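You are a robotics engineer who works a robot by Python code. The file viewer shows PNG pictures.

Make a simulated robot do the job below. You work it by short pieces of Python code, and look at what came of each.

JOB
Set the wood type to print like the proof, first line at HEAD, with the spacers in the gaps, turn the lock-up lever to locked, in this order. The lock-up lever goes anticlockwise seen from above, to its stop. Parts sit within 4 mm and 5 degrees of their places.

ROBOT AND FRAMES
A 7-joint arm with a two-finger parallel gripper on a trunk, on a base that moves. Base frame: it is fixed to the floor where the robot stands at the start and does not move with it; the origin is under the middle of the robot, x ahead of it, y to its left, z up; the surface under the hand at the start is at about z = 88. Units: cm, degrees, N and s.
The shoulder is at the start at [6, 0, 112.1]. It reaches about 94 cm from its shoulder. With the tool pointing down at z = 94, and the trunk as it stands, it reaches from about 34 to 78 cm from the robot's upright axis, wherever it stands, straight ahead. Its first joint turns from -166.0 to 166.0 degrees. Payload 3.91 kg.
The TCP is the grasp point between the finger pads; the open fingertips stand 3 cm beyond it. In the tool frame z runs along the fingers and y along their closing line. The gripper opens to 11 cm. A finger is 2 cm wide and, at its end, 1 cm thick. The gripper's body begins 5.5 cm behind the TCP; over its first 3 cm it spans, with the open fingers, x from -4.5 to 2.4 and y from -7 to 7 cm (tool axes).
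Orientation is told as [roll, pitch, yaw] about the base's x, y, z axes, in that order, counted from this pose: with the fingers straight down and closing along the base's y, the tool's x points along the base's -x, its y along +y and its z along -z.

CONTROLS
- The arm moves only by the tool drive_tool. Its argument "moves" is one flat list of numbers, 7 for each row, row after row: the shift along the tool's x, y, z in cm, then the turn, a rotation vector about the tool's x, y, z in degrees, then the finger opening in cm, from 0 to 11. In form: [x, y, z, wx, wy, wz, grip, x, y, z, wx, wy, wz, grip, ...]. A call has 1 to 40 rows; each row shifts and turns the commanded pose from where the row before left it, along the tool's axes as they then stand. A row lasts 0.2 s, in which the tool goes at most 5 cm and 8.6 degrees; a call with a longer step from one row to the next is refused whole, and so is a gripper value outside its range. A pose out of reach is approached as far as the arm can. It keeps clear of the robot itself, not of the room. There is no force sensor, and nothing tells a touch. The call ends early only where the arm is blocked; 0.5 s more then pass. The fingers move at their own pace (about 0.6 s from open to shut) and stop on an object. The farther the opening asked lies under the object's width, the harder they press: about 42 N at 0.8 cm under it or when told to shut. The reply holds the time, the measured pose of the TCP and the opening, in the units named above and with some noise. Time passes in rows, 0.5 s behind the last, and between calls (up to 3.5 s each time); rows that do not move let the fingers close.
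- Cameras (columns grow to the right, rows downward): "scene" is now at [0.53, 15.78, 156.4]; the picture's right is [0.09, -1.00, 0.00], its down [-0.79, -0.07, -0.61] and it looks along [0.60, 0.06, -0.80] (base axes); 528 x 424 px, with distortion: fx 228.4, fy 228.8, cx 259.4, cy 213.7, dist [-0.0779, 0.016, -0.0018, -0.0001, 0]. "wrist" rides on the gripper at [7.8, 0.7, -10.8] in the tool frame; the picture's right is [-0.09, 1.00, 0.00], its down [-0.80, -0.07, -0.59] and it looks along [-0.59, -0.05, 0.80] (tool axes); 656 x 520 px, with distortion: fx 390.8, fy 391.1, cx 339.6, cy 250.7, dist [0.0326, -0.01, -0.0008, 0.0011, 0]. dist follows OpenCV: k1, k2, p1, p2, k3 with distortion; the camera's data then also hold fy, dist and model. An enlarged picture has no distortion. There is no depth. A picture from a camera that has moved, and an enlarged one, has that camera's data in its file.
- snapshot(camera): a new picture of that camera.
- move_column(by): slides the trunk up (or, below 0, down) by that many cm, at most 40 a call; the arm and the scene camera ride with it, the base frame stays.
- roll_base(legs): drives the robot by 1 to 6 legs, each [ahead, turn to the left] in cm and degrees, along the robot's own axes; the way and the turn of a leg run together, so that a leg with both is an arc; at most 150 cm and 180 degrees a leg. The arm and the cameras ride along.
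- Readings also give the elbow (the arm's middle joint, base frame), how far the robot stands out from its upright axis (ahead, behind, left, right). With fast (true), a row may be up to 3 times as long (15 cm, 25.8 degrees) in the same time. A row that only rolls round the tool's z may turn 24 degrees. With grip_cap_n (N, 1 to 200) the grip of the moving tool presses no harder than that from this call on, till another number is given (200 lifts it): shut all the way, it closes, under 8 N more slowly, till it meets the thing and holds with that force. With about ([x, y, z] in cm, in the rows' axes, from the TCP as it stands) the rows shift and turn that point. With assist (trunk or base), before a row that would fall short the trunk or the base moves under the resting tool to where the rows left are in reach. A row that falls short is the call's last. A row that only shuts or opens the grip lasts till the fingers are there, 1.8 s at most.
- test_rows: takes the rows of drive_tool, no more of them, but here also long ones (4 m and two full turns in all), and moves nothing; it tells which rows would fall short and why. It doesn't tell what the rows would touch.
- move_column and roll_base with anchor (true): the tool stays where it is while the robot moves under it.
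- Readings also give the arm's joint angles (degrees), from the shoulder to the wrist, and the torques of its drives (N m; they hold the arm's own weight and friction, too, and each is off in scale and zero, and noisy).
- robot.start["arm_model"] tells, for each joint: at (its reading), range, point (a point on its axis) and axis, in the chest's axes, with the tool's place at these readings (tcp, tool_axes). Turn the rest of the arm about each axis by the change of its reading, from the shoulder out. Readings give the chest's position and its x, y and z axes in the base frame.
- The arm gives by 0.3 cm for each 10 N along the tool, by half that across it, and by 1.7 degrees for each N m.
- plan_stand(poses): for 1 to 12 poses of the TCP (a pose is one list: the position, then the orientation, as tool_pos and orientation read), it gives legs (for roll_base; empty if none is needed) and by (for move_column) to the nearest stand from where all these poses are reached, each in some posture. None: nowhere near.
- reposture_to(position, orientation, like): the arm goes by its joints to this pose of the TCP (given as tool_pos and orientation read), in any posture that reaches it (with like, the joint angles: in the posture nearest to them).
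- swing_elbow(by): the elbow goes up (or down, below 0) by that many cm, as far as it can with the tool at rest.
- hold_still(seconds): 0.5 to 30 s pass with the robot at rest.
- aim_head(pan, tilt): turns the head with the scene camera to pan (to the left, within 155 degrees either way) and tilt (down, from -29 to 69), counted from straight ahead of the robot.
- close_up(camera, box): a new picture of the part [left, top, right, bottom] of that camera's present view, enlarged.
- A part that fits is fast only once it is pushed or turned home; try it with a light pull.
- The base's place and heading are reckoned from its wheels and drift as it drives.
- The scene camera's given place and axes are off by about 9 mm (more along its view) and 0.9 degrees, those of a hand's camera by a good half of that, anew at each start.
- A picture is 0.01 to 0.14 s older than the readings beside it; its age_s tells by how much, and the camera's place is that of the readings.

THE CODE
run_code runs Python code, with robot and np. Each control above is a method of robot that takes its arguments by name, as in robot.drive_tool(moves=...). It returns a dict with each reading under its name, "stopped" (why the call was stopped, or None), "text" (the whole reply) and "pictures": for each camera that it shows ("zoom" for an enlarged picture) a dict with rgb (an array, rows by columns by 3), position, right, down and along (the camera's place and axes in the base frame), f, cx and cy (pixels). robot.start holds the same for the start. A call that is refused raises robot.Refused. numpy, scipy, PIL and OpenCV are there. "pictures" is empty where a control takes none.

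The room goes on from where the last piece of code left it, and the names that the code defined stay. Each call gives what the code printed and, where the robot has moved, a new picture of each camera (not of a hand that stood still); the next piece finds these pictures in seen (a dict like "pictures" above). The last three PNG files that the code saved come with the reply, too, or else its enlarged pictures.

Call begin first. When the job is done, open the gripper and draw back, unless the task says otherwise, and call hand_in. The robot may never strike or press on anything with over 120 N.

Request:
begin()

```text
The code runs in /workdir/runs/start0.
t: 0.0
tool_pos: [47.47, -7.38, 121.03]
orientation: [0.1, 0.0, 0.1]
width: 11.0
joint angles: [19.3, 6.2, 10.2, 103.0, -1.2, 71.0, -8.9]
joint torques: [0.85, -10.72, -0.05, -8.81, 0.2, 0.12, -0.11]
elbow: [13.65, -1.84, 149.33]
trunk travel left (down, up): [-56.6, 4.4]
robot x, y, heading: [-0.02, 0.08, -0.1]
stands out: [52.0, 25.0, 25.8, 25.8]
chest position: [-0.07, -0.01, 111.98]
chest axes: [[1.0, 0.0, 0.0], [0.0, 1.0, -0.0001], [0.0, 0.0001, 1.0]]
head pan, tilt: [5.4, 52.7]
at 0 s; pictures: scene, wrist
```

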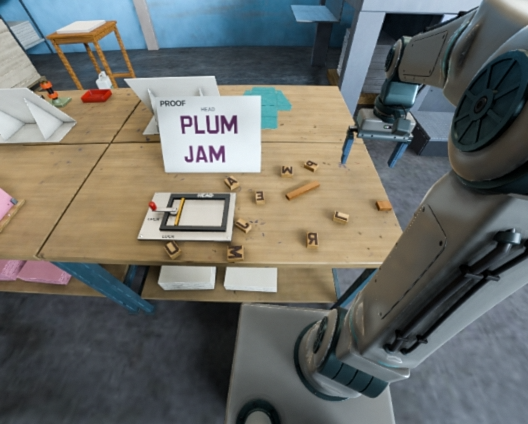

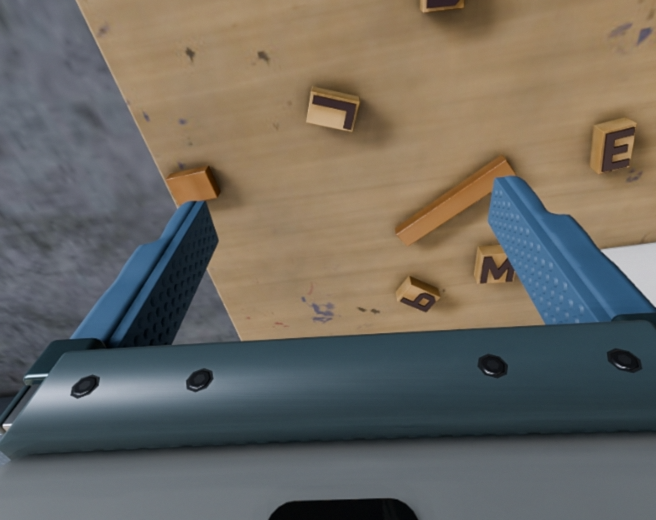

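```python
import cv2, os
from PIL import Image
print(robot.start.keys())
print({k:(v if k!='pictures' else None) for k,v in robot.start.items() if k not in('text',)})
for k,p in robot.start['pictures'].items():
    print(k,{a:b for a,b in p.items() if a!='rgb'})
def save(im,name):
    Image.fromarray(np.asarray(im).astype(np.uint8)).save(name)
r1=robot.close_up(camera='scene',box=[130,170,260,275])
r2=robot.close_up(camera='scene',box=[215,145,405,275])
r3=robot.close_up(camera='scene',box=[150,85,270,180])
print(r1['pictures']['zoom']['rgb'].shape, {a:b for a,b in r1['pictures']['zoom'].items() if a!='rgb'})
```

```text
dict_keys(['stopped', 'text', 't', 'tool_pos', 'orientation', 'width', 'joint angles', 'joint torques', 'elbow', 'trunk travel left (down, up)', 'robot x, y, heading', 'stands out', 'chest position', 'chest axes', 'head pan, tilt', 'pictures', 'arm_model'])
{'stopped': None, 't': 0.0, 'tool_pos': [47.47, -7.38, 121.03], 'orientation': [0.1, 0.0, 0.1], 'width': 11.0, 'joint angles': [19.3, 6.2, 10.2, 103.0, -1.2, 71.0, -8.9], 'joint torques': [0.85, -10.72, -0.05, -8.81, 0.2, 0.12, -0.11], 'elbow': [13.65, -1.84, 149.33], 'trunk travel left (down, up)': [-56.6, 4.4], 'robot x, y, heading': [-0.02, 0.08, -0.1], 'stands out': [52.0, 25.0, 25.8, 25.8], 'chest position': [-0.07, -0.01, 111.98], 'chest axes': [[1.0, 0.0, 0.0], [0.0, 1.0, -0.0001], [0.0, 0.0001, 1.0]], 'head pan, tilt': [5.4, 52.7], 'pictures': None, 'arm_model': {'at': [19.34, 6.18, 10.15, 102.96, -1.16, 70.96, -8.87], 'range': [[-164.0, 164.0], [-84.0, 118.0], [-147.0, 147.0], [2.0, 147.0], [-164.0, 164.0], [-115.0, 115.0], [-172.0, 172.0]], 'point': [[6.0, -0.01, -15.99], [6.0, -0.01, 0.01], [7.15, -0.41, 11.34], [13.57, -1.96, 37.38], [25.23, -3.86, 37.3], [47.46, -7.33, 29.54], [47.46, -7.33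, 22.54]], 'axis': [[0.0, 0.0001, -1.0], [0.3312, 0.9436, 0.0001], [0.1016, -0.0357, 0.9942], [0.1607, 0.9868, 0.019], [0.934, -0.1458, -0.3262], [0.1542, 0.988, -0.0001], [0.0, -0.0001, -1.0]], 'slides': [False, False, False, False, False, False, False], 'tcp': [47.46, -7.33, 9.04], 'tool_axes': [[-1.0, 0.0001, 0.0], [0.0001, 1.0, -0.0001], [0.0, -0.0001, -1.0]]}}
scene {'position': array([  0.53,  15.78, 156.4 ]), 'right': array([ 0.0935, -0.9956,  0.    ]), 'down': array([-0.7918, -0.0744, -0.6062]), 'along': array([ 0.6036,  0.0566, -0.7953]), 'f': 228.4, 'cx': 259.4, 'cy': 213.7, 'fy': 228.8, 'dist': array([-0.0779,  0.016 , -0.0018, -0.0001,  0.    ]), 'model': 'radial', 'age_s': 0.04}
wrist {'position': array([ 39.64,  -6.58, 131.89]), 'right': array([0.0883, 0.9961, 0.0013]), 'down': array([ 0.801 , -0.0718,  0.5943]), 'along': array([ 0.5921, -0.0515, -0.8042]), 'f': 390.8, 'cx': 339.6, 'cy': 250.7, 'fy': 391.1, 'dist': array([ 0.0326, -0.01  , -0.0008,  0.0011,  0.    ]), 'model': 'radial', 'age_s': 0.032}
(425, 528, 3) {'position': array([  0.53,  15.78, 156.4 ]), 'right': array([ 0.0935, -0.9956,  0.    ]), 'down': array([-0.7918, -0.0744, -0.6062]), 'along': array([ 0.6036,  0.0566, -0.7953]), 'f': 899.1, 'cx': 525.3, 'cy': 175.8, 'age_s': 0.04}
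at 0 s; pictures: 002_zoom.png, 003_zoom.png, 004_zoom.png
```

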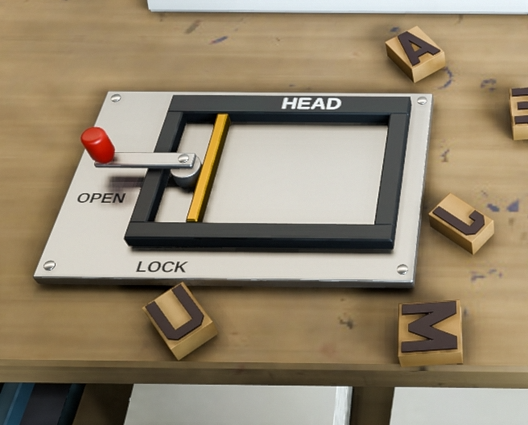

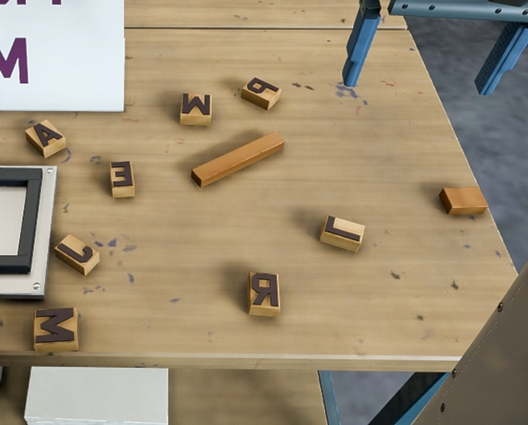

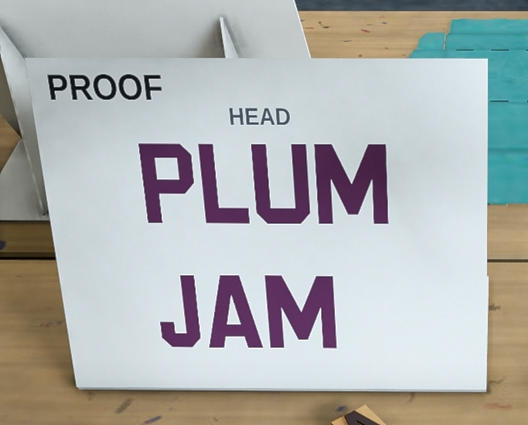

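```python
from scipy.spatial.transform import Rotation as Rot
def proj(p,P):
    P=np.asarray(P,float); d=P-p['position']
    x=d@p['right']; y=d@p['down']; z=d@p['along']
    x=x/z; y=y/z
    if 'dist' in p and p['dist'] is not None:
        k1,k2,p1,p2,k3=p['dist']; r2=x*x+y*y
        rad=1+k1*r2+k2*r2*r2+k3*r2**3
        x,y=x*rad+2*p1*x*y+p2*(r2+2*x*x), y*rad+p1*(r2+2*y*y)+2*p2*x*y
    return np.stack([p['f']*x+p['cx'],p.get('fy',p['f'])*y+p['cy']],-1)
def ray(p,uv):
    uv=np.asarray(uv,float).reshape(-1,2)
    K=np.array([[p['f'],0,p['cx']],[0,p.get('fy',p['f']),p['cy']],[0,0,1]])
    D=np.array(p['dist'],float) if p.get('dist') is not None else np.zeros(5)
    n=cv2.undistortPoints(uv.reshape(-1,1,2),K,D).reshape(-1,2)
    d=n[:,:1]*p['right']+n[:,1:]*p['down']+p['along']
    return d
def unproj(p,uv,z):
    d=ray(p,uv); t=(z-p['position'][2])/d[:,2]
    return p['position']+d*t[:,None]
def topdown(p,x0,x1,y0,y1,z,s=20,grid=0):
    # picture: up=+x, left=+y
    H=int((x1-x0)*s);W=int((y1-y0)*s)
    X=x1-(np.arange(H)+.5)/s; Y=y1-(np.arange(W)+.5)/s
    P=np.stack([np.repeat(X[:,None],W,1),np.repeat(Y[None],H,0),np.full((H,W),z)],-1)
    uv=proj(p,P).astype(np.float32)
    im=cv2.remap(np.ascontiguousarray(p['rgb']),uv[...,0],uv[...,1],cv2.INTER_CUBIC)
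    if grid:
        ov=im.copy()
        for x in np.arange(np.ceil(x0/grid)*grid,x1,grid):
            r=int((x1-x)*s); cv2.line(ov,(0,r),(W,r),(0,255,255),1); cv2.putText(im,f'{x:g}',(2,r-2),0,0.4,(255,0,0),1);cv2.putText(ov,f'{x:g}',(2,r-2),0,0.4,(255,0,0),1)
        for y in np.arange(np.ceil(y0/grid)*grid,y1,grid):
            c=int((y1-y)*s); cv2.line(ov,(c,0),(c,H),(0,255,255),1); cv2.putText(im,f'{y:g}',(c+2,12),0,0.4,(255,0,0),1);cv2.putText(ov,f'{y:g}',(c+2,12),0,0.4,(255,0,0),1)
        im=cv2.addWeighted(im,0.7,ov,0.3,0)
    return im
ims=[]
acc=None
boxes=[[130,170,218,240],[130,215,218,285],[200,150,288,220],[200,205,288,275],[265,150,353,220],[265,205,353,275],[320,170,408,240]]
zs=[robot.close_up(camera='scene',box=b)['pictures']['zoom'] for b in boxes]
def mosaic(zs,*a,**k):
    out=None
    for z in zs:
        im=topdown(z,*a,**k).astype(float)
        zz=dict(z); h,w=z['rgb'].shape[:2]
        wy=np.minimum(np.arange(h),h-1-np.arange(h));wx=np.minimum(np.arange(w),w-1-np.arange(w))
        zz['rgb']=np.minimum(wy[:,None],wx[None]).astype(np.float32)
        kk=dict(k);kk['grid']=0
        m=np.maximum(topdown(zz,*a,**kk),0)**2
        if out is None: out=im*m[...,None];M=m
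        else: out+=im*m[...,None];M=M+m
    return out/np.maximum(M,1e-6)[...,None]
save(mosaic(zs,30,80,-30,55,90.0,s=16,grid=5),'map.png')
```

```text
at 0 s; pictures: map.png
```

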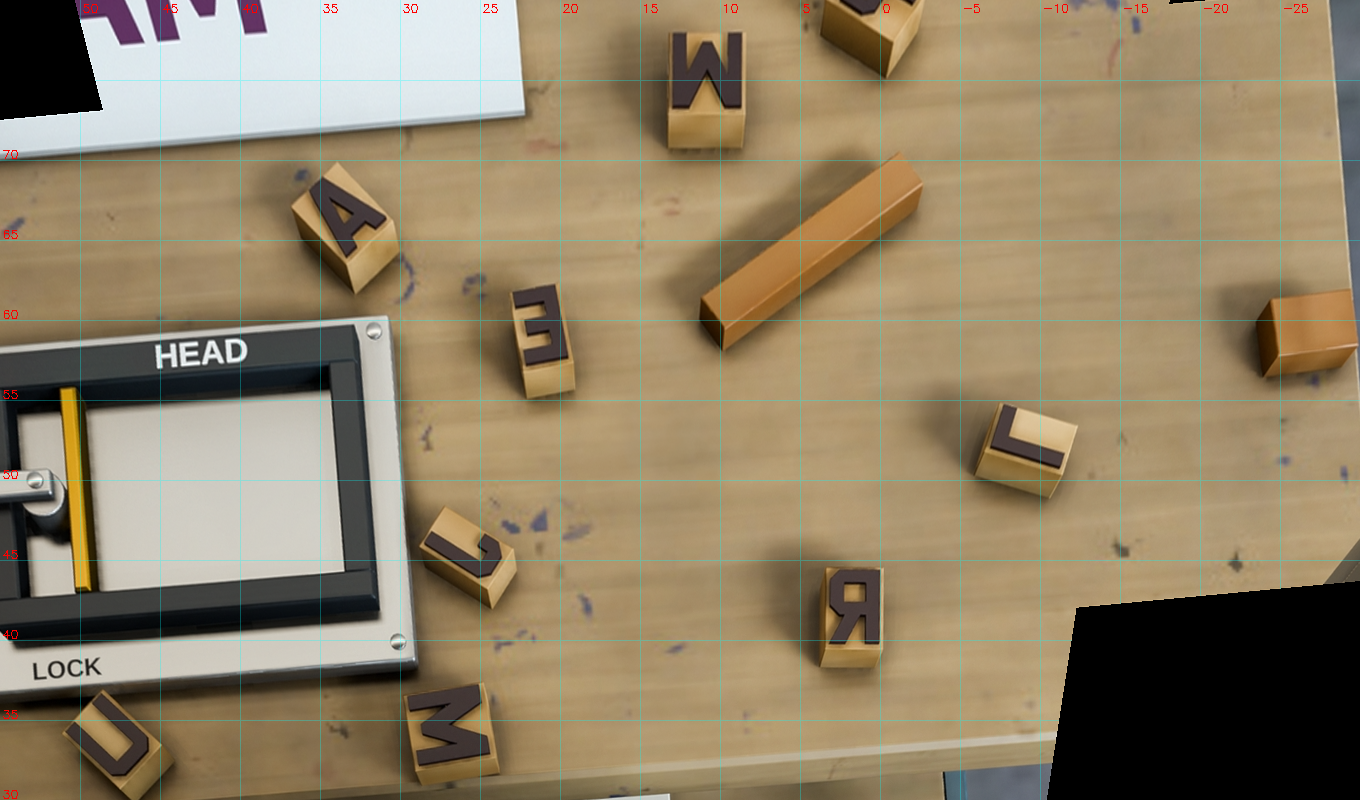

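```python
R0=np.diag([-1.,1,-1])
def Rof(o): return Rot.from_euler('xyz',o,degrees=True).as_matrix()@R0
def oof(R): return Rot.from_matrix(R@R0).as_euler('xyz',degrees=True)
S={'last':robot.start,'grip':11.0}
def upd(r):
    if 'tool_pos' in r: S['last']=r
    return r
def cur():
    r=S['last']; return np.array(r['tool_pos'],float),Rof(r['orientation'])
def rows_between(p0,Ra,p1,Rb,g,step=4.0,ang=7.5,ease=True):
    rv=Rot.from_matrix(Ra.T@Rb).as_rotvec()
    n=int(max(1,np.ceil(np.linalg.norm(p1-p0)/step),np.ceil(np.degrees(np.linalg.norm(rv))/ang)))
    w=np.ones(n)
    if ease and n>=2:
        w=np.concatenate([[0.5],np.ones(n-1),[0.5]])
    ts=np.cumsum(w)/w.sum()
    rows=[];pp=p0;RR=Ra
    for t in ts:
        p=p0+(p1-p0)*t; R=Ra@Rot.from_rotvec(rv*t).as_matrix()
        rows.append(list(RR.T@(p-pp))+list(np.degrees(Rot.from_matrix(RR.T@R).as_rotvec()))+[g])
        pp=p;RR=R
    return rows
def brief(r):
    print('t',r.get('t'),'pos',r['tool_pos'],'ori',r['orientation'],'w',r['width'],'stop',r['stopped'],'q',r['joint angles'],'chest z',r['chest position'][2])
def flat(rows): return [float(v) for r in rows for v in r]
def plan(wps,g=None,step=4.0,ang=7.5,start=None):
    p,R=cur() if start is None else start
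    g=S['grip'] if g is None else g
    rows=[]
    for (p1,o1) in wps:
        R1=R if o1 is None else (Rof(o1) if np.ndim(o1)==1 else o1)
        p1=np.array(p1,float)
        rows+=rows_between(p,R,p1,R1,g,step,ang); p,R=p1,R1
    return rows
def test(wps):
    p,R=cur(); rows=[]
    for (p1,o1) in wps:
        R1=R if o1 is None else (Rof(o1) if np.ndim(o1)==1 else o1)
        p1=np.array(p1,float)
        rows.append(list(R.T@(p1-p))+list(np.degrees(Rot.from_matrix(R.T@R1).as_rotvec()))+[S['grip']]);p,R=p1,R1
    return robot.test_rows(moves=flat(rows))['text']
def go(wps,g=None,step=4.0,ang=7.5,quiet=False,**kw):
    rows=plan(wps,g,step,ang)
    if g is not None: S['grip']=g
    for i in range(0,len(rows),40):
        r=upd(robot.drive_tool(moves=flat(rows[i:i+40]),**kw))
        if r['stopped']: break
    if not quiet or r['stopped']: brief(r)
    return r
a=robot.close_up(camera='scene',box=[135,183,190,243])
b=robot.close_up(camera='scene',box=[270,150,330,190])
c=robot.close_up(camera='scene',box=[200,205,270,270])
print(test([([45,42,108],[0,20,0])]))
print(test([([48,42,112],[0,0,0])]))
```

```text
every row is in reach
every row is in reach
at 0 s; pictures: scene, wrist, 012_zoom.png, 013_zoom.png, 014_zoom.png
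```

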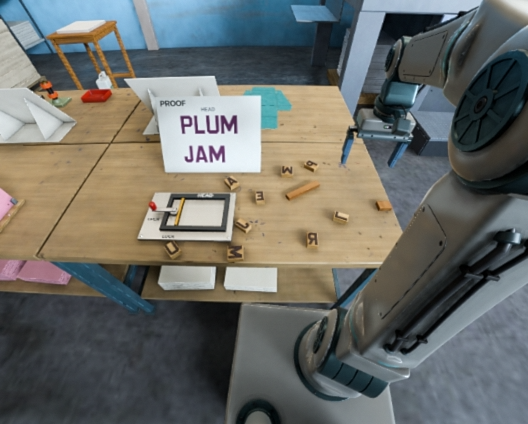

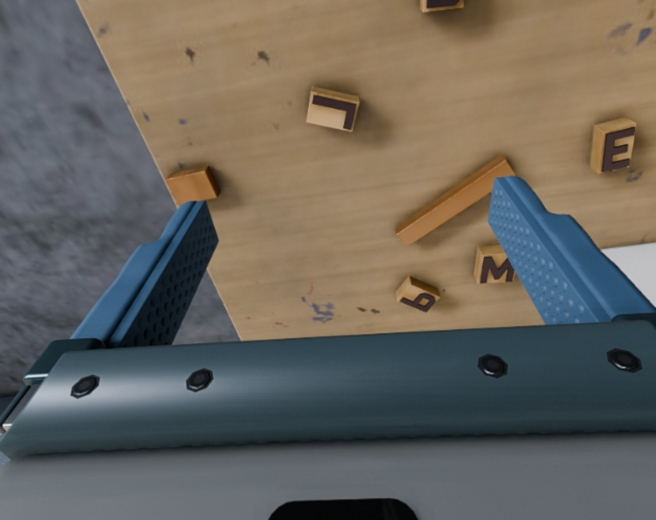

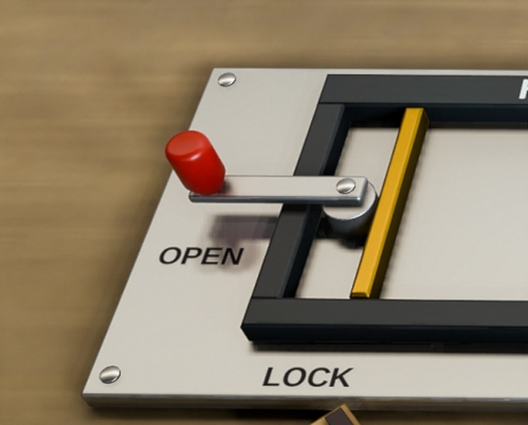

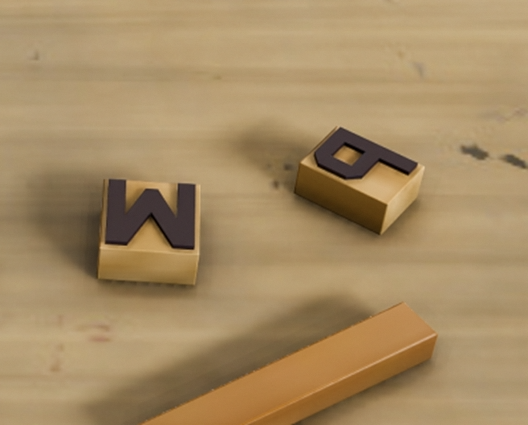

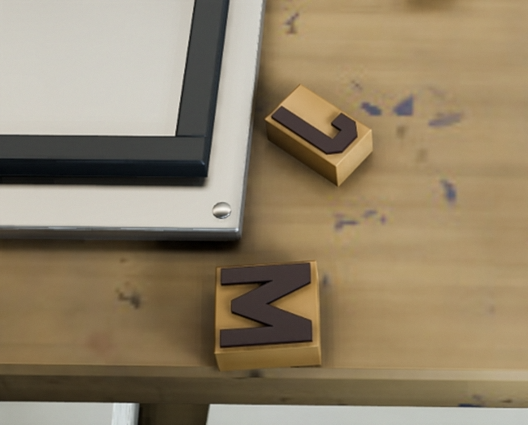

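```python
import pickle
V=[]
def shot(name=None,cam='wrist'):
    r=robot.snapshot(camera=cam); upd(r)
    p=dict(r['pictures'][cam]); 
    p['tp']=np.array(S['last']['tool_pos'],float); p['to']=np.array(S['last']['orientation'],float); p['w']=S['last']['width']; p['name']=name
    if cam=='wrist': V.append(p)
    if name: save(p['rgb'],name+'.png')
    return p
r=robot.snapshot(camera='wrist'); print(r.keys())
shot()
go([([46,15,116],[0,20,0])]); shot('v1')
go([([44,44,110],[0,20,0])]); shot('v2')
```

```text
dict_keys(['stopped', 'text', 'taken', 'pictures'])
t 1.9 pos [46.15, 15.19, 116.13] ori [-0.2, 19.9, -0.1] w 11.0 stop None q [-2.0, 20.3, 20.4, 95.5, 0.3, 83.9, 22.3] chest z 111.98
t 4.3 pos [43.89, 43.67, 109.95] ori [0.1, 20.0, 0.0] w 11.0 stop None q [-31.7, 44.4, 23.2, 67.1, -0.6, 83.9, 50.7] chest z 111.98
at 4 s; pictures: scene, wrist, v1.png, v2.png
```

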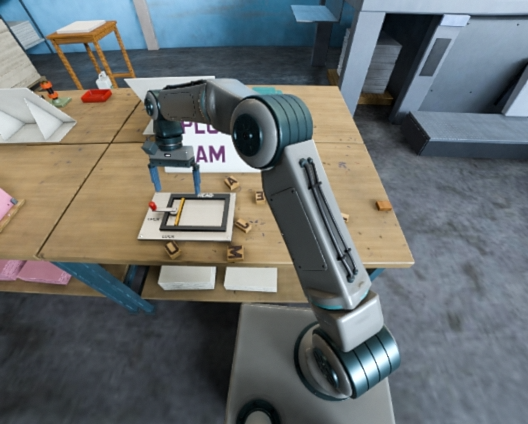

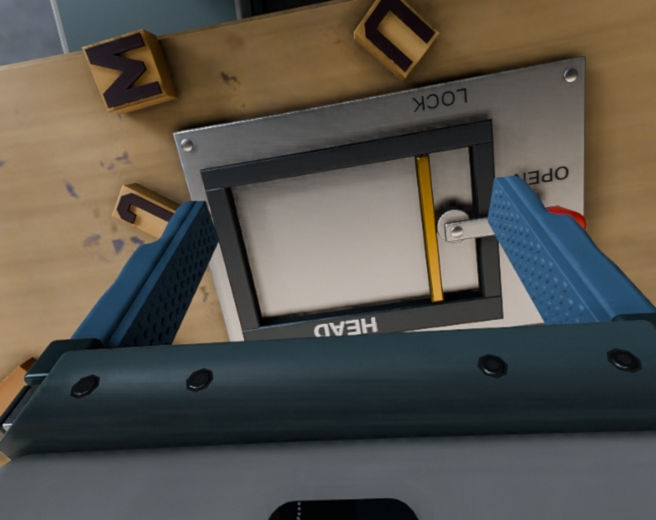

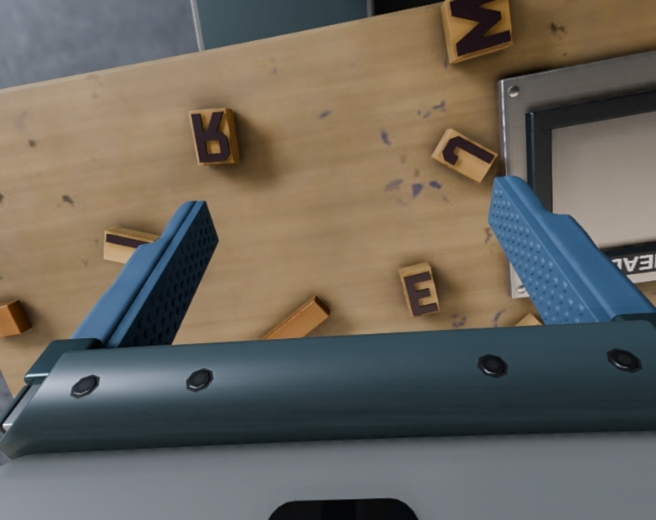

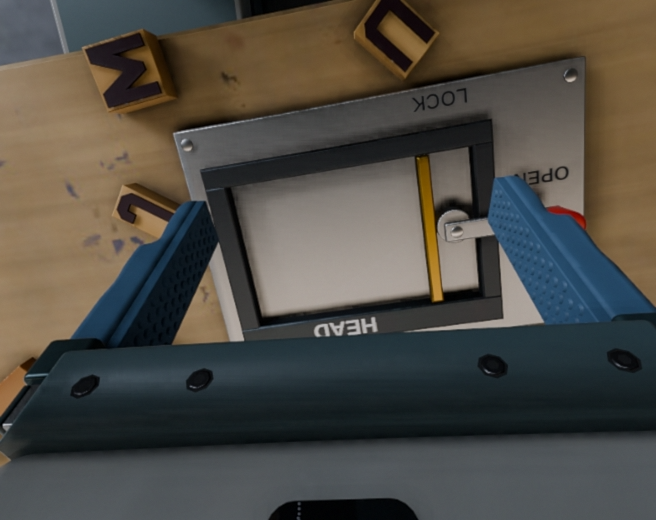

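```python
def view_pose(target,dist,yaw,pitch=0,uv=(345,170)):
    # tool pose so that target is seen at pixel uv at given distance
    R=Rot.from_euler('z',yaw,degrees=True).as_matrix()@Rot.from_euler('y',pitch,degrees=True).as_matrix()@R0
    c=np.array([7.8,0.7,-10.8]); rt=np.array([-0.09,1,0]);dn=np.array([-0.8,-0.07,-0.59]);al=np.array([-0.59,-0.05,0.8])
    d=al+rt*(uv[0]-339.6)/391+dn*(uv[1]-250.7)/391; d/=np.linalg.norm(d)
    return np.array(target)-R@(c+d*dist),R
poses=[view_pose([48,42,89],32,0,0),view_pose([48,42,89],32,45,5),view_pose([48,42,89],30,90,10),view_pose([48,42,89],32,-45,5),view_pose([48,42,89],30,-90,10)]
for p,R in poses: print(p.round(1),oof(R).round(1),test([(p,R)]))
```

```text
[ 42.4  42.  107.2] [0. 0. 0.] every row is in reach
[ 45.2  39.2 107.7] [ 0.  5. 45.] every row is in reach
[ 48.1  40.1 106. ] [ 0. 10. 90.] every row is in reach
[ 45.2  44.8 107.7] [  0.   5. -45.] every row is in reach
[ 47.9  43.9 106. ] [  0.  10. -90.] every row is in reach
at 4 s; pictures: scene, wrist
```

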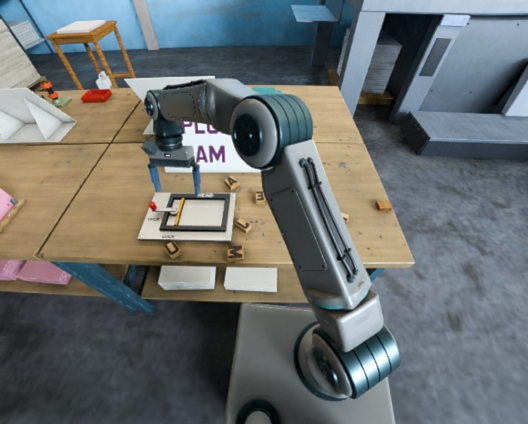

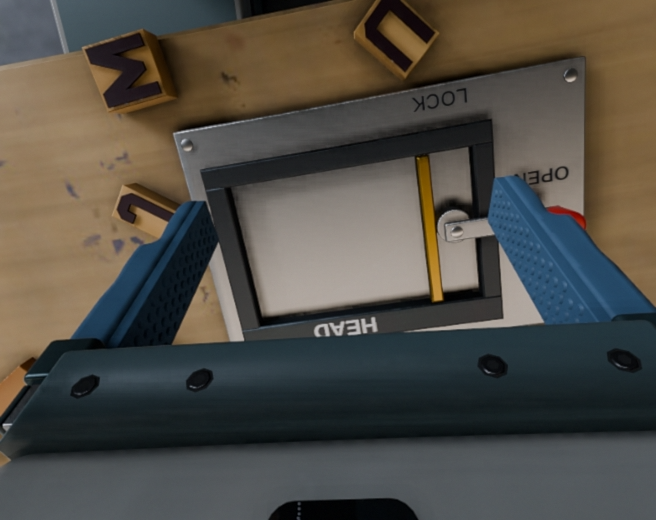

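```python
def look(name=None):
    upd(robot.hold_still(seconds=0.5)); return shot(name)
look()
ims=[]
for i in [0,1,2,3,4]:
    if i==3: go([poses[0]],quiet=True)
    go([poses[i]]); ims.append(look()['rgb'])
save(np.vstack([np.hstack([ims[0][:350],ims[1][:350]]),np.hstack([ims[2][:350],ims[3][:350]])]),'a.png')
for p in V:
    R=Rof(p['to']); print((R.T@(p['position']-p['tp'])).round(2),(R.T@p['right']).round(4),(R.T@p['along']).round(4))
```

```text
t 6.0 pos [42.37, 42.27, 107.21] ori [0.2, 0.0, 0.0] w 11.0 stop None q [-35.6, 33.6, 19.8, 88.0, -12.4, 60.4, 58.4] chest z 111.99
t 8.3 pos [45.25, 39.05, 107.7] ori [0.0, 5.2, 44.9] w 11.0 stop None q [-26.1, 37.3, 28.9, 83.7, -17.7, 68.9, 13.0] chest z 111.99
t 10.9 pos [48.1, 40.23, 106.15] ori [-0.2, 10.2, 90.1] w 11.0 stop None q [-26.4, 44.9, 34.0, 75.6, -30.4, 76.0, -26.1] chest z 111.99
t 16.5 pos [45.14, 44.69, 107.57] ori [0.1, 5.1, -44.8] w 11.0 stop None q [-39.5, 38.0, 12.0, 78.3, -2.4, 63.9, 94.8] chest z 111.95
t 18.8 pos [48.0, 43.84, 106.07] ori [0.0, 10.0, -90.1] w 11.0 stop None q [-42.3, 36.9, 2.1, 82.5, 7.3, 53.7, 130.1] chest z 111.95
[  7.83   0.83 -10.86] [-9.000e-02  9.959e-01  4.000e-04] [-0.592  -0.0539  0.8041]
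[  7.89   0.68 -10.65] [-0.0884  0.9962  0.0011] [-0.5929 -0.0535  0.8034]
[  7.76   0.91 -10.87] [-8.690e-02  9.962e-01  4.000e-04] [-0.5918 -0.0519  0.8045]
[  7.77   0.91 -10.88] [-0.0865  0.9963  0.0013] [-0.5919 -0.0524  0.8044]
[  7.87   0.55 -10.81] [-0.0909  0.9959  0.0011] [-0.5912 -0.0548  0.8046]
[  7.8    0.75 -10.81] [-8.640e-02  9.963e-01  3.000e-04] [-0.5913 -0.0517  0.8048]
[  7.6    0.77 -10.81] [-0.0893  0.996   0.0023] [-0.5911 -0.0547  0.8047]
[  7.86   0.83 -10.8 ] [-8.810e-02  9.961e-01 -7.000e-04] [-0.5894 -0.0516  0.8062]
[  7.88   0.63 -10.77] [-0.0863  0.9962  0.0026] [-0.5911 -0.0533  0.8048]
at 19 s; pictures: scene, wrist, a.png
```

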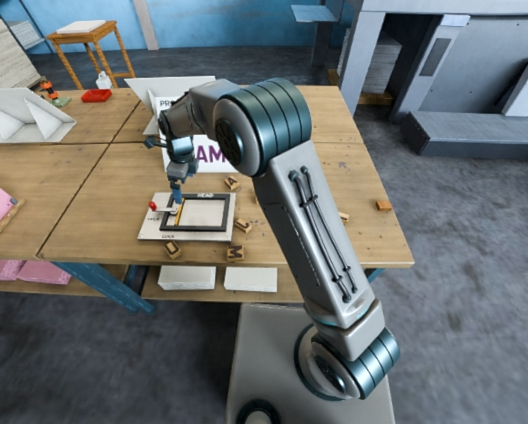

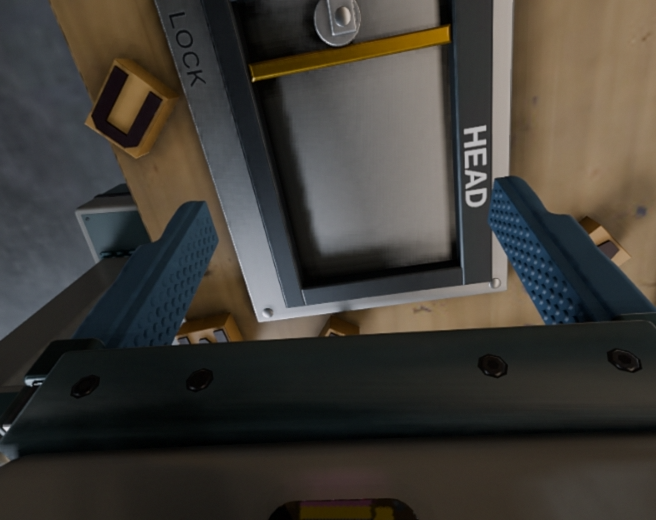

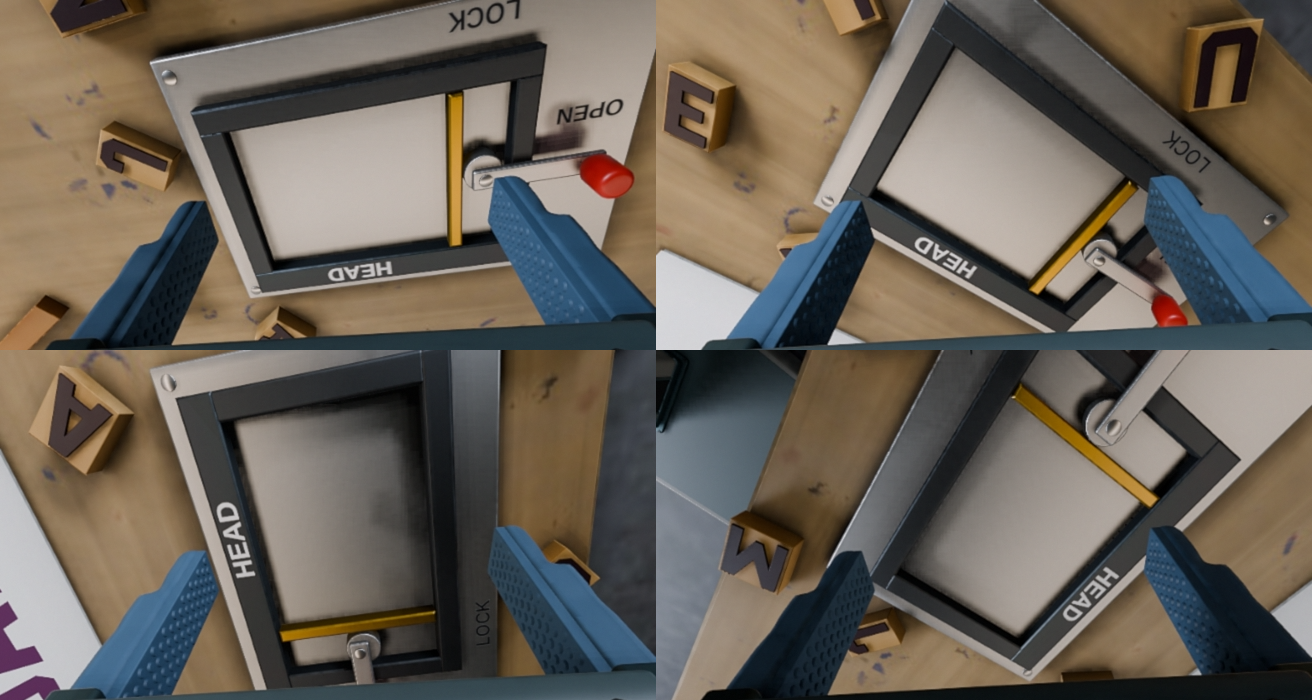

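```python
for i in range(4):
    p=robot.snapshot(camera='wrist')['pictures']['wrist']; print(p['position'],p['right'],p['along'])
# gripper mask (open)
mask=np.full((520,656),255,np.uint8)
cv2.fillPoly(mask,[np.array([[0,520],[0,385],[20,365],[45,335],[70,330],[130,240],[155,230],[178,195],[212,195],[225,240],[185,335],[535,316],[483,220],[490,172],[525,168],[553,200],[590,210],[656,295],[656,520]])],0)
sift=cv2.SIFT_create(contrastThreshold=0.015)
def feats(p,z=88.5,s=14,box=(25,85,-35,75)):
    im=topdown(p,*box,z,s=s); q=dict(p);q['rgb']=mask; m=topdown(q,*box,z,s=s)
    m=cv2.erode((m>250).astype(np.uint8)*255,np.ones((9,9),np.uint8))
    g=cv2.cvtColor(im,cv2.COLOR_RGB2GRAY)
    kp,de=sift.detectAndCompute(g,m)
    pts=np.array([k.pt for k in kp])-0.25
    P=np.stack([box[1]-(pts[:,1]+.5)/s,box[3]-(pts[:,0]+.5)/s,np.full(len(pts),z)],-1)
    return P,proj(p,P),de,np.array([k.size for k in kp])
F=[feats(p) for p in V]
print([len(f[0]) for f in F])
def matchall(F):
    M=[]
    for i in range(len(F)):
        for j in range(i+1,len(F)):
            D=np.linalg.norm(F[i][0][:,None]-F[j][0][None],axis=-1)
            a,b=F[i][2],F[j][2]
            dd=np.sqrt(np.maximum((a*a).sum(1)[:,None]+(b*b).sum(1)[None]-2*a@b.T,0))
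            dd[D>2.5]=1e4
            k=dd.argmin(1); srt=np.sort(dd,1)
            ok=(srt[:,0]<220)&(srt[:,0]<0.75*srt[:,1])&(dd.argmin(0)[k]==np.arange(len(k)))&(F[i][3]<14)
            for n in np.where(ok)[0]: M.append((i,j,*F[i][1][n],*F[j][1][k[n]]))
    return np.array(M)
M=matchall(F); print(len(M))
import collections; print(collections.Counter([(int(m[0]),int(m[1])) for m in M]))
```

```text
[ 48.58  49.75 118.03] [ 0.9962 -0.0848 -0.0158] [-0.0519 -0.4424 -0.8953]
[ 48.58  49.75 118.03] [ 0.9962 -0.0848 -0.0158] [-0.0519 -0.4424 -0.8953]
[ 48.58  49.75 118.03] [ 0.9962 -0.0848 -0.0158] [-0.0519 -0.4424 -0.8953]
[ 48.58  49.75 118.03] [ 0.9962 -0.0848 -0.0158] [-0.0519 -0.4424 -0.8953]
[343, 430, 566, 513, 537, 550, 433, 389, 434]
1419
Counter({(2, 3): 225, (2, 4): 75, (3, 4): 75, (4, 5): 74, (5, 8): 59, (5, 7): 58, (5, 6): 57, (4, 7): 55, (7, 8): 54, (3, 7): 53, (3, 5): 52, (6, 8): 48, (2, 5): 47, (6, 7): 47, (2, 7): 46, (4, 6): 42, (1, 4): 38, (1, 2): 36, (1, 3): 36, (2, 8): 34, (2, 6): 33, (3, 6): 32, (3, 8): 30, (4, 8): 30, (1, 5): 20, (0, 1): 17, (1, 6): 14, (1, 7): 14, (0, 4): 11, (0, 5): 5, (0, 2): 1, (1, 8): 1})
at 19 s; pictures: none, as the robot has not moved
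```

```python
from scipy.optimize import least_squares
def camR(p): 
    A=np.stack([p['right'],p['down'],p['along']],1); u,_,vt=np.linalg.svd(A); return u@vt
def corr(p,he,dv=np.zeros(6)):
    q=dict(p); A=camR(p)
    q['position']=p['position']+A@(he[:3]+dv[:3]); B=A@Rot.from_rotvec(np.radians(he[3:6]+dv[3:])).as_matrix()
    q['right'],q['down'],q['along']=B.T
    return q
def camrays(p,uv):
    d=ray(p,uv)@camR(p); return d/np.linalg.norm(d,axis=1,keepdims=True)
def ba(V,M,per=True,he0=np.zeros(6)):
    I=M[:,0].astype(int);J=M[:,1].astype(int)
    a=np.zeros((len(M),3));b=a.copy()
    for k,p in enumerate(V):
        if (I==k).any(): a[I==k]=camrays(p,M[I==k,2:4])
        if (J==k).any(): b[J==k]=camrays(p,M[J==k,4:6])
    def geo(x):
        Q=[corr(p,x[:6],x[6+6*k:12+6*k] if per else np.zeros(6)) for k,p in enumerate(V)]
        C=np.array([q['position'] for q in Q]);A=np.array([camR(q) for q in Q])
        da=np.einsum('nij,nj->ni',A[I],a);db=np.einsum('nij,nj->ni',A[J],b)
        n=np.cross(da,db);nn=np.linalg.norm(n,axis=1); w=C[J]-C[I]
        e=(w*n).sum(1)/nn
        t=(np.cross(w,db)*n).sum(1)/nn**2
        return e,C[I]+da*t[:,None],nn,Q
    def res(x):
        e=geo(x)[0]/0.04
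        e=np.sign(e)*np.sqrt(np.log1p(e*e))
        pr=[x[:3]/0.5,x[3:6]/0.5]
        if per: pr.append((x[6:].reshape(-1,6)/np.array([.07,.07,.07,.1,.1,.1])).ravel())
        return np.concatenate([e]+pr)
    x=np.concatenate([he0,np.zeros(6*len(V) if per else 0)])
    s=least_squares(res,x)
    return s.x,geo(s.x),np.sqrt(np.diag(np.linalg.inv(s.jac.T@s.jac)))[:6]
M2=M[(M[:,0]!=2)&(M[:,1]!=2)]
x0,(e,P,nn,Q),sd=ba(V,M2,False); print(x0.round(2),np.median(abs(e)),sd.round(2))
x1,(e,P,nn,Q),sd=ba(V,M2,True,x0); print(x1[:6].round(2),np.median(abs(e)),sd.round(2)); print(x1[6:].reshape(-1,6).round(2))
ok=(abs(e)<0.06)&(nn>0.2)
h,b=np.histogram(P[ok,2],np.arange(86,95,0.1)); print([(round(bb,1),hh) for bb,hh in zip(b,h) if hh>2])
```

```text
[-0.11 -0.44  0.12  0.19 -0.55 -0.11] 0.07325412391465706 [0.02 0.03 0.02 0.04 0.03 0.02]
[-0.14 -0.24  0.    0.23 -0.49 -0.26] 0.010765659965527077 [0.04 0.11 0.19 0.07 0.07 0.1 ]
[[-0.01 -0.01  0.01  0.02 -0.03 -0.  ]
 [ 0.05  0.05 -0.01 -0.02  0.08  0.03]
 [ 0.    0.   -0.    0.    0.   -0.  ]
 [-0.07 -0.04  0.02  0.    0.    0.09]
 [ 0.09  0.01 -0.   -0.04  0.06 -0.11]
 [ 0.01  0.06  0.04 -0.03 -0.01  0.02]
 [-0.02 -0.09  0.01  0.04 -0.01 -0.03]
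 [-0.09 -0.03 -0.05  0.01 -0.12 -0.02]
 [ 0.02  0.04 -0.    0.02  0.02  0.01]]
[(np.float64(87.9), np.int64(84)), (np.float64(88.0), np.int64(60)), (np.float64(88.2), np.int64(3)), (np.float64(89.1), np.int64(28)), (np.float64(89.2), np.int64(81)), (np.float64(89.3), np.int64(14)), (np.float64(90.0), np.int64(7)), (np.float64(90.1), np.int64(13)), (np.float64(90.2), np.int64(16)), (np.float64(90.3), np.int64(7)), (np.float64(90.4), np.int64(14)), (np.float64(90.5), np.int64(67)), (np.float64(90.6), np.int64(292)), (np.float64(90.7), np.int64(14)), (np.float64(91.4), np.int64(4))]
at 19 s; pictures: none, as the robot has not moved
```

```python
HE=x1[:6].copy(); QV=Q
save(topdown(QV[3],35,62,27,67,90.6,s=32,grid=2),'a.png')
save(topdown(QV[4],35,62,27,67,90.6,s=32,grid=2),'b.png')
save(topdown(QV[6],35,62,27,67,90.6,s=32,grid=2),'c.png')
```

```text
at 19 s; pictures: a.png, b.png, c.png
```

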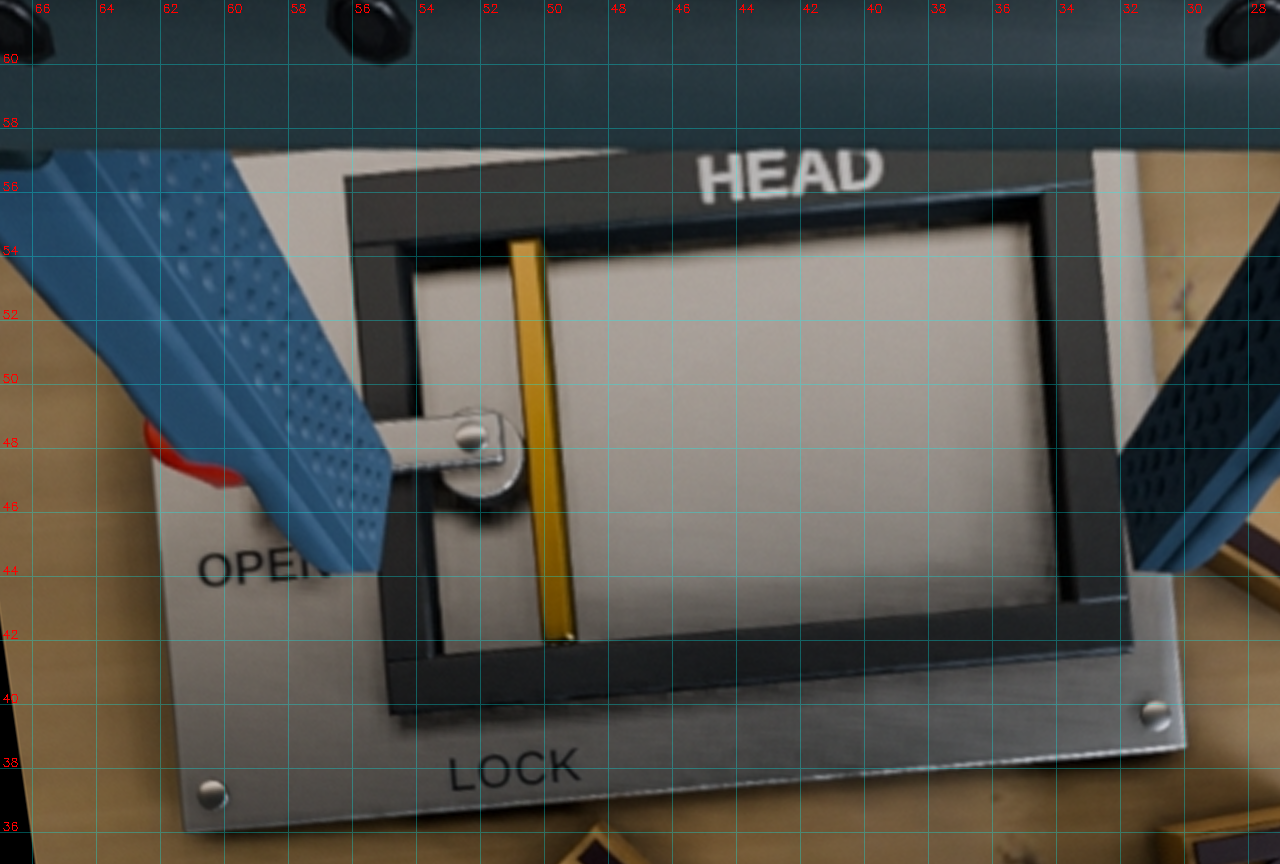

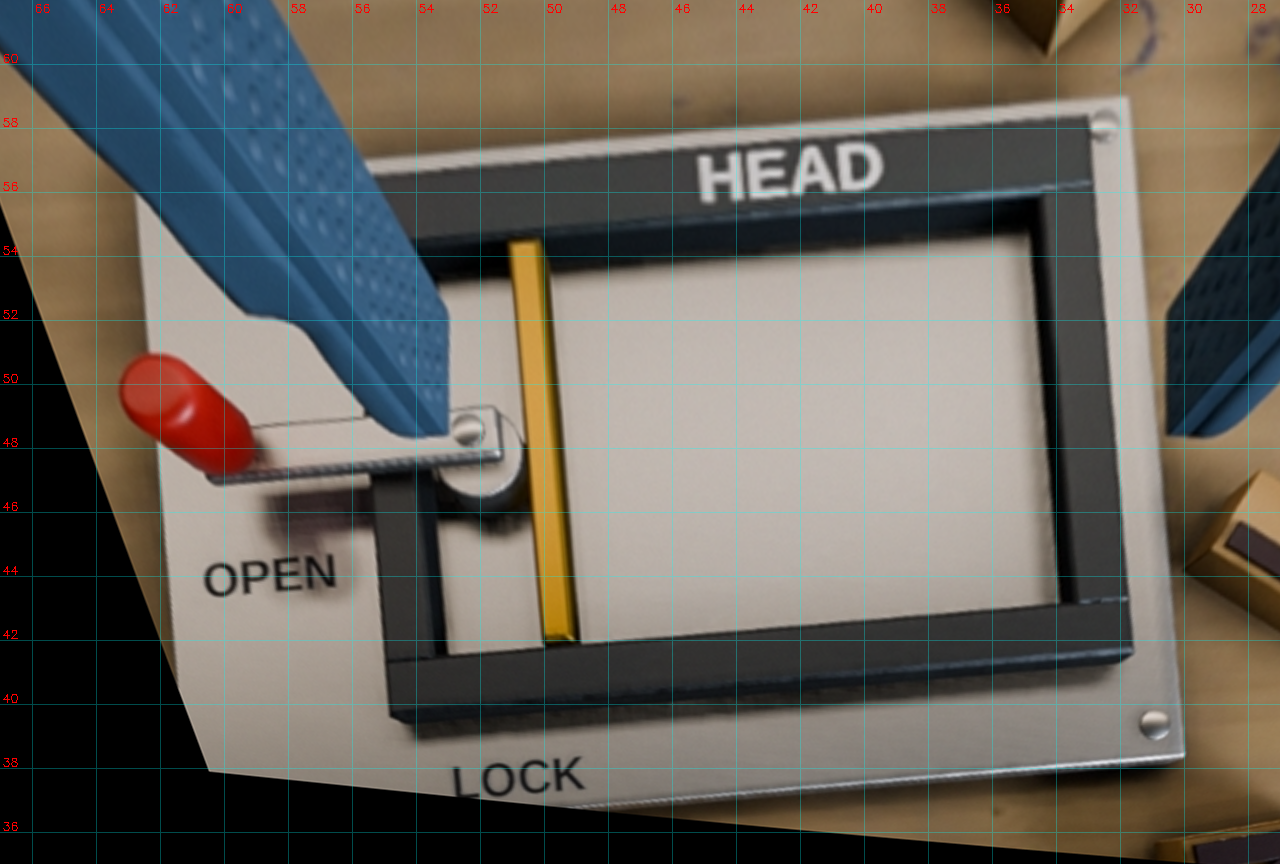

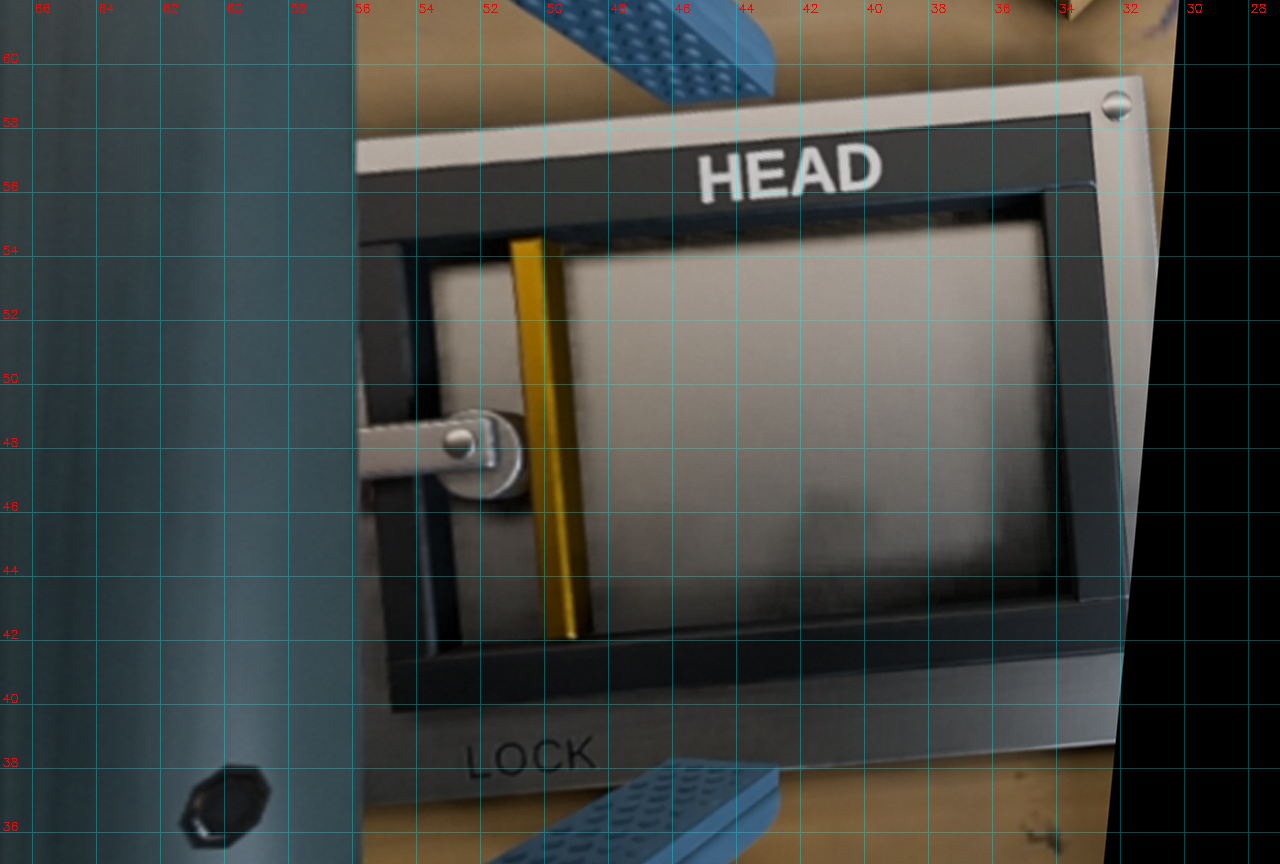

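```python
def cz(P,half=5.0,base=None,cam='wrist'):
    # enlarged picture round world point P; returns corrected camera
    p=base if base is not None else V[-1]
    q=corr(p,HE) if cam=='wrist' else p
    uv=proj(q,P); d=(np.array(P)-q['position'])@q['along']
    h=half*q['f']/d; H,W=p['rgb'].shape[:2]; w=h*W/H
    l,t=np.clip(uv[0]-w,0,W-2*w),np.clip(uv[1]-h,0,H-2*h)
    box=[int(l),int(t),int(l+2*w),int(t+2*h)]
    z=robot.close_up(camera=cam,box=box)['pictures']['zoom']
    z=dict(z); z['raw']=dict(z)
    return corr(z,HE) if cam=='wrist' else z
OB={'U':[33.5,48],'M1':[34,27],'J':[45.5,26],'A':[65.5,33.5],'M2':[75,11],'P':[79,0.5],'L':[52,-9],'LS':[64.5,4.5],'SS':[59,-26.5],'E':[59,21],'R':[42,2]}
Z=collections.defaultdict(list)
def survey(names,target,dist,yaw,pitch,uv=(345,170)):
    go([view_pose(list(target)+[89.5],dist,yaw,pitch,uv)]); look()
    for n in names: Z[n].append(cz(OB[n]+[89.5],half=8.5 if n=='LS' else 4.5))
survey(['U'],OB['U'],26,-45,10)
survey(['U'],OB['U'],26,45,15)
survey(['M1','J'],[40,26.5],30,60,15)
survey(['M1','J'],[40,26.5],30,-60,10)
save(np.vstack([np.hstack([z['rgb'] for z in Z['U']])]),'a.png')
save(np.vstack([np.hstack([z['rgb'] for z in Z[n]]) for n in ['M1','J']]),'b.png')
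```

```text
t 21.4 pos [32.8, 48.17, 102.67] ori [-0.3, 10.3, -45.2] w 11.0 stop None q [-46.9, 34.8, 14.6, 93.7, 2.2, 50.2, 102.7] chest z 111.95
t 25.0 pos [33.83, 48.44, 102.69] ori [0.0, 14.9, 45.5] w 11.0 stop None q [-39.7, 47.4, 32.4, 77.2, -18.5, 76.0, 27.4] chest z 111.96
t 27.3 pos [39.92, 26.25, 106.41] ori [-0.1, 14.8, 59.8] w 11.0 stop None q [-12.4, 26.9, 35.4, 106.5, -20.2, 67.4, -2.6] chest z 111.99
t 31.5 pos [39.08, 27.76, 106.61] ori [-0.3, 9.9, -59.6] w 11.0 stop None q [-20.6, 16.8, 17.2, 115.9, 6.9, 47.3, 92.0] chest z 111.97
at 32 s; pictures: scene, wrist, a.png, b.png
```

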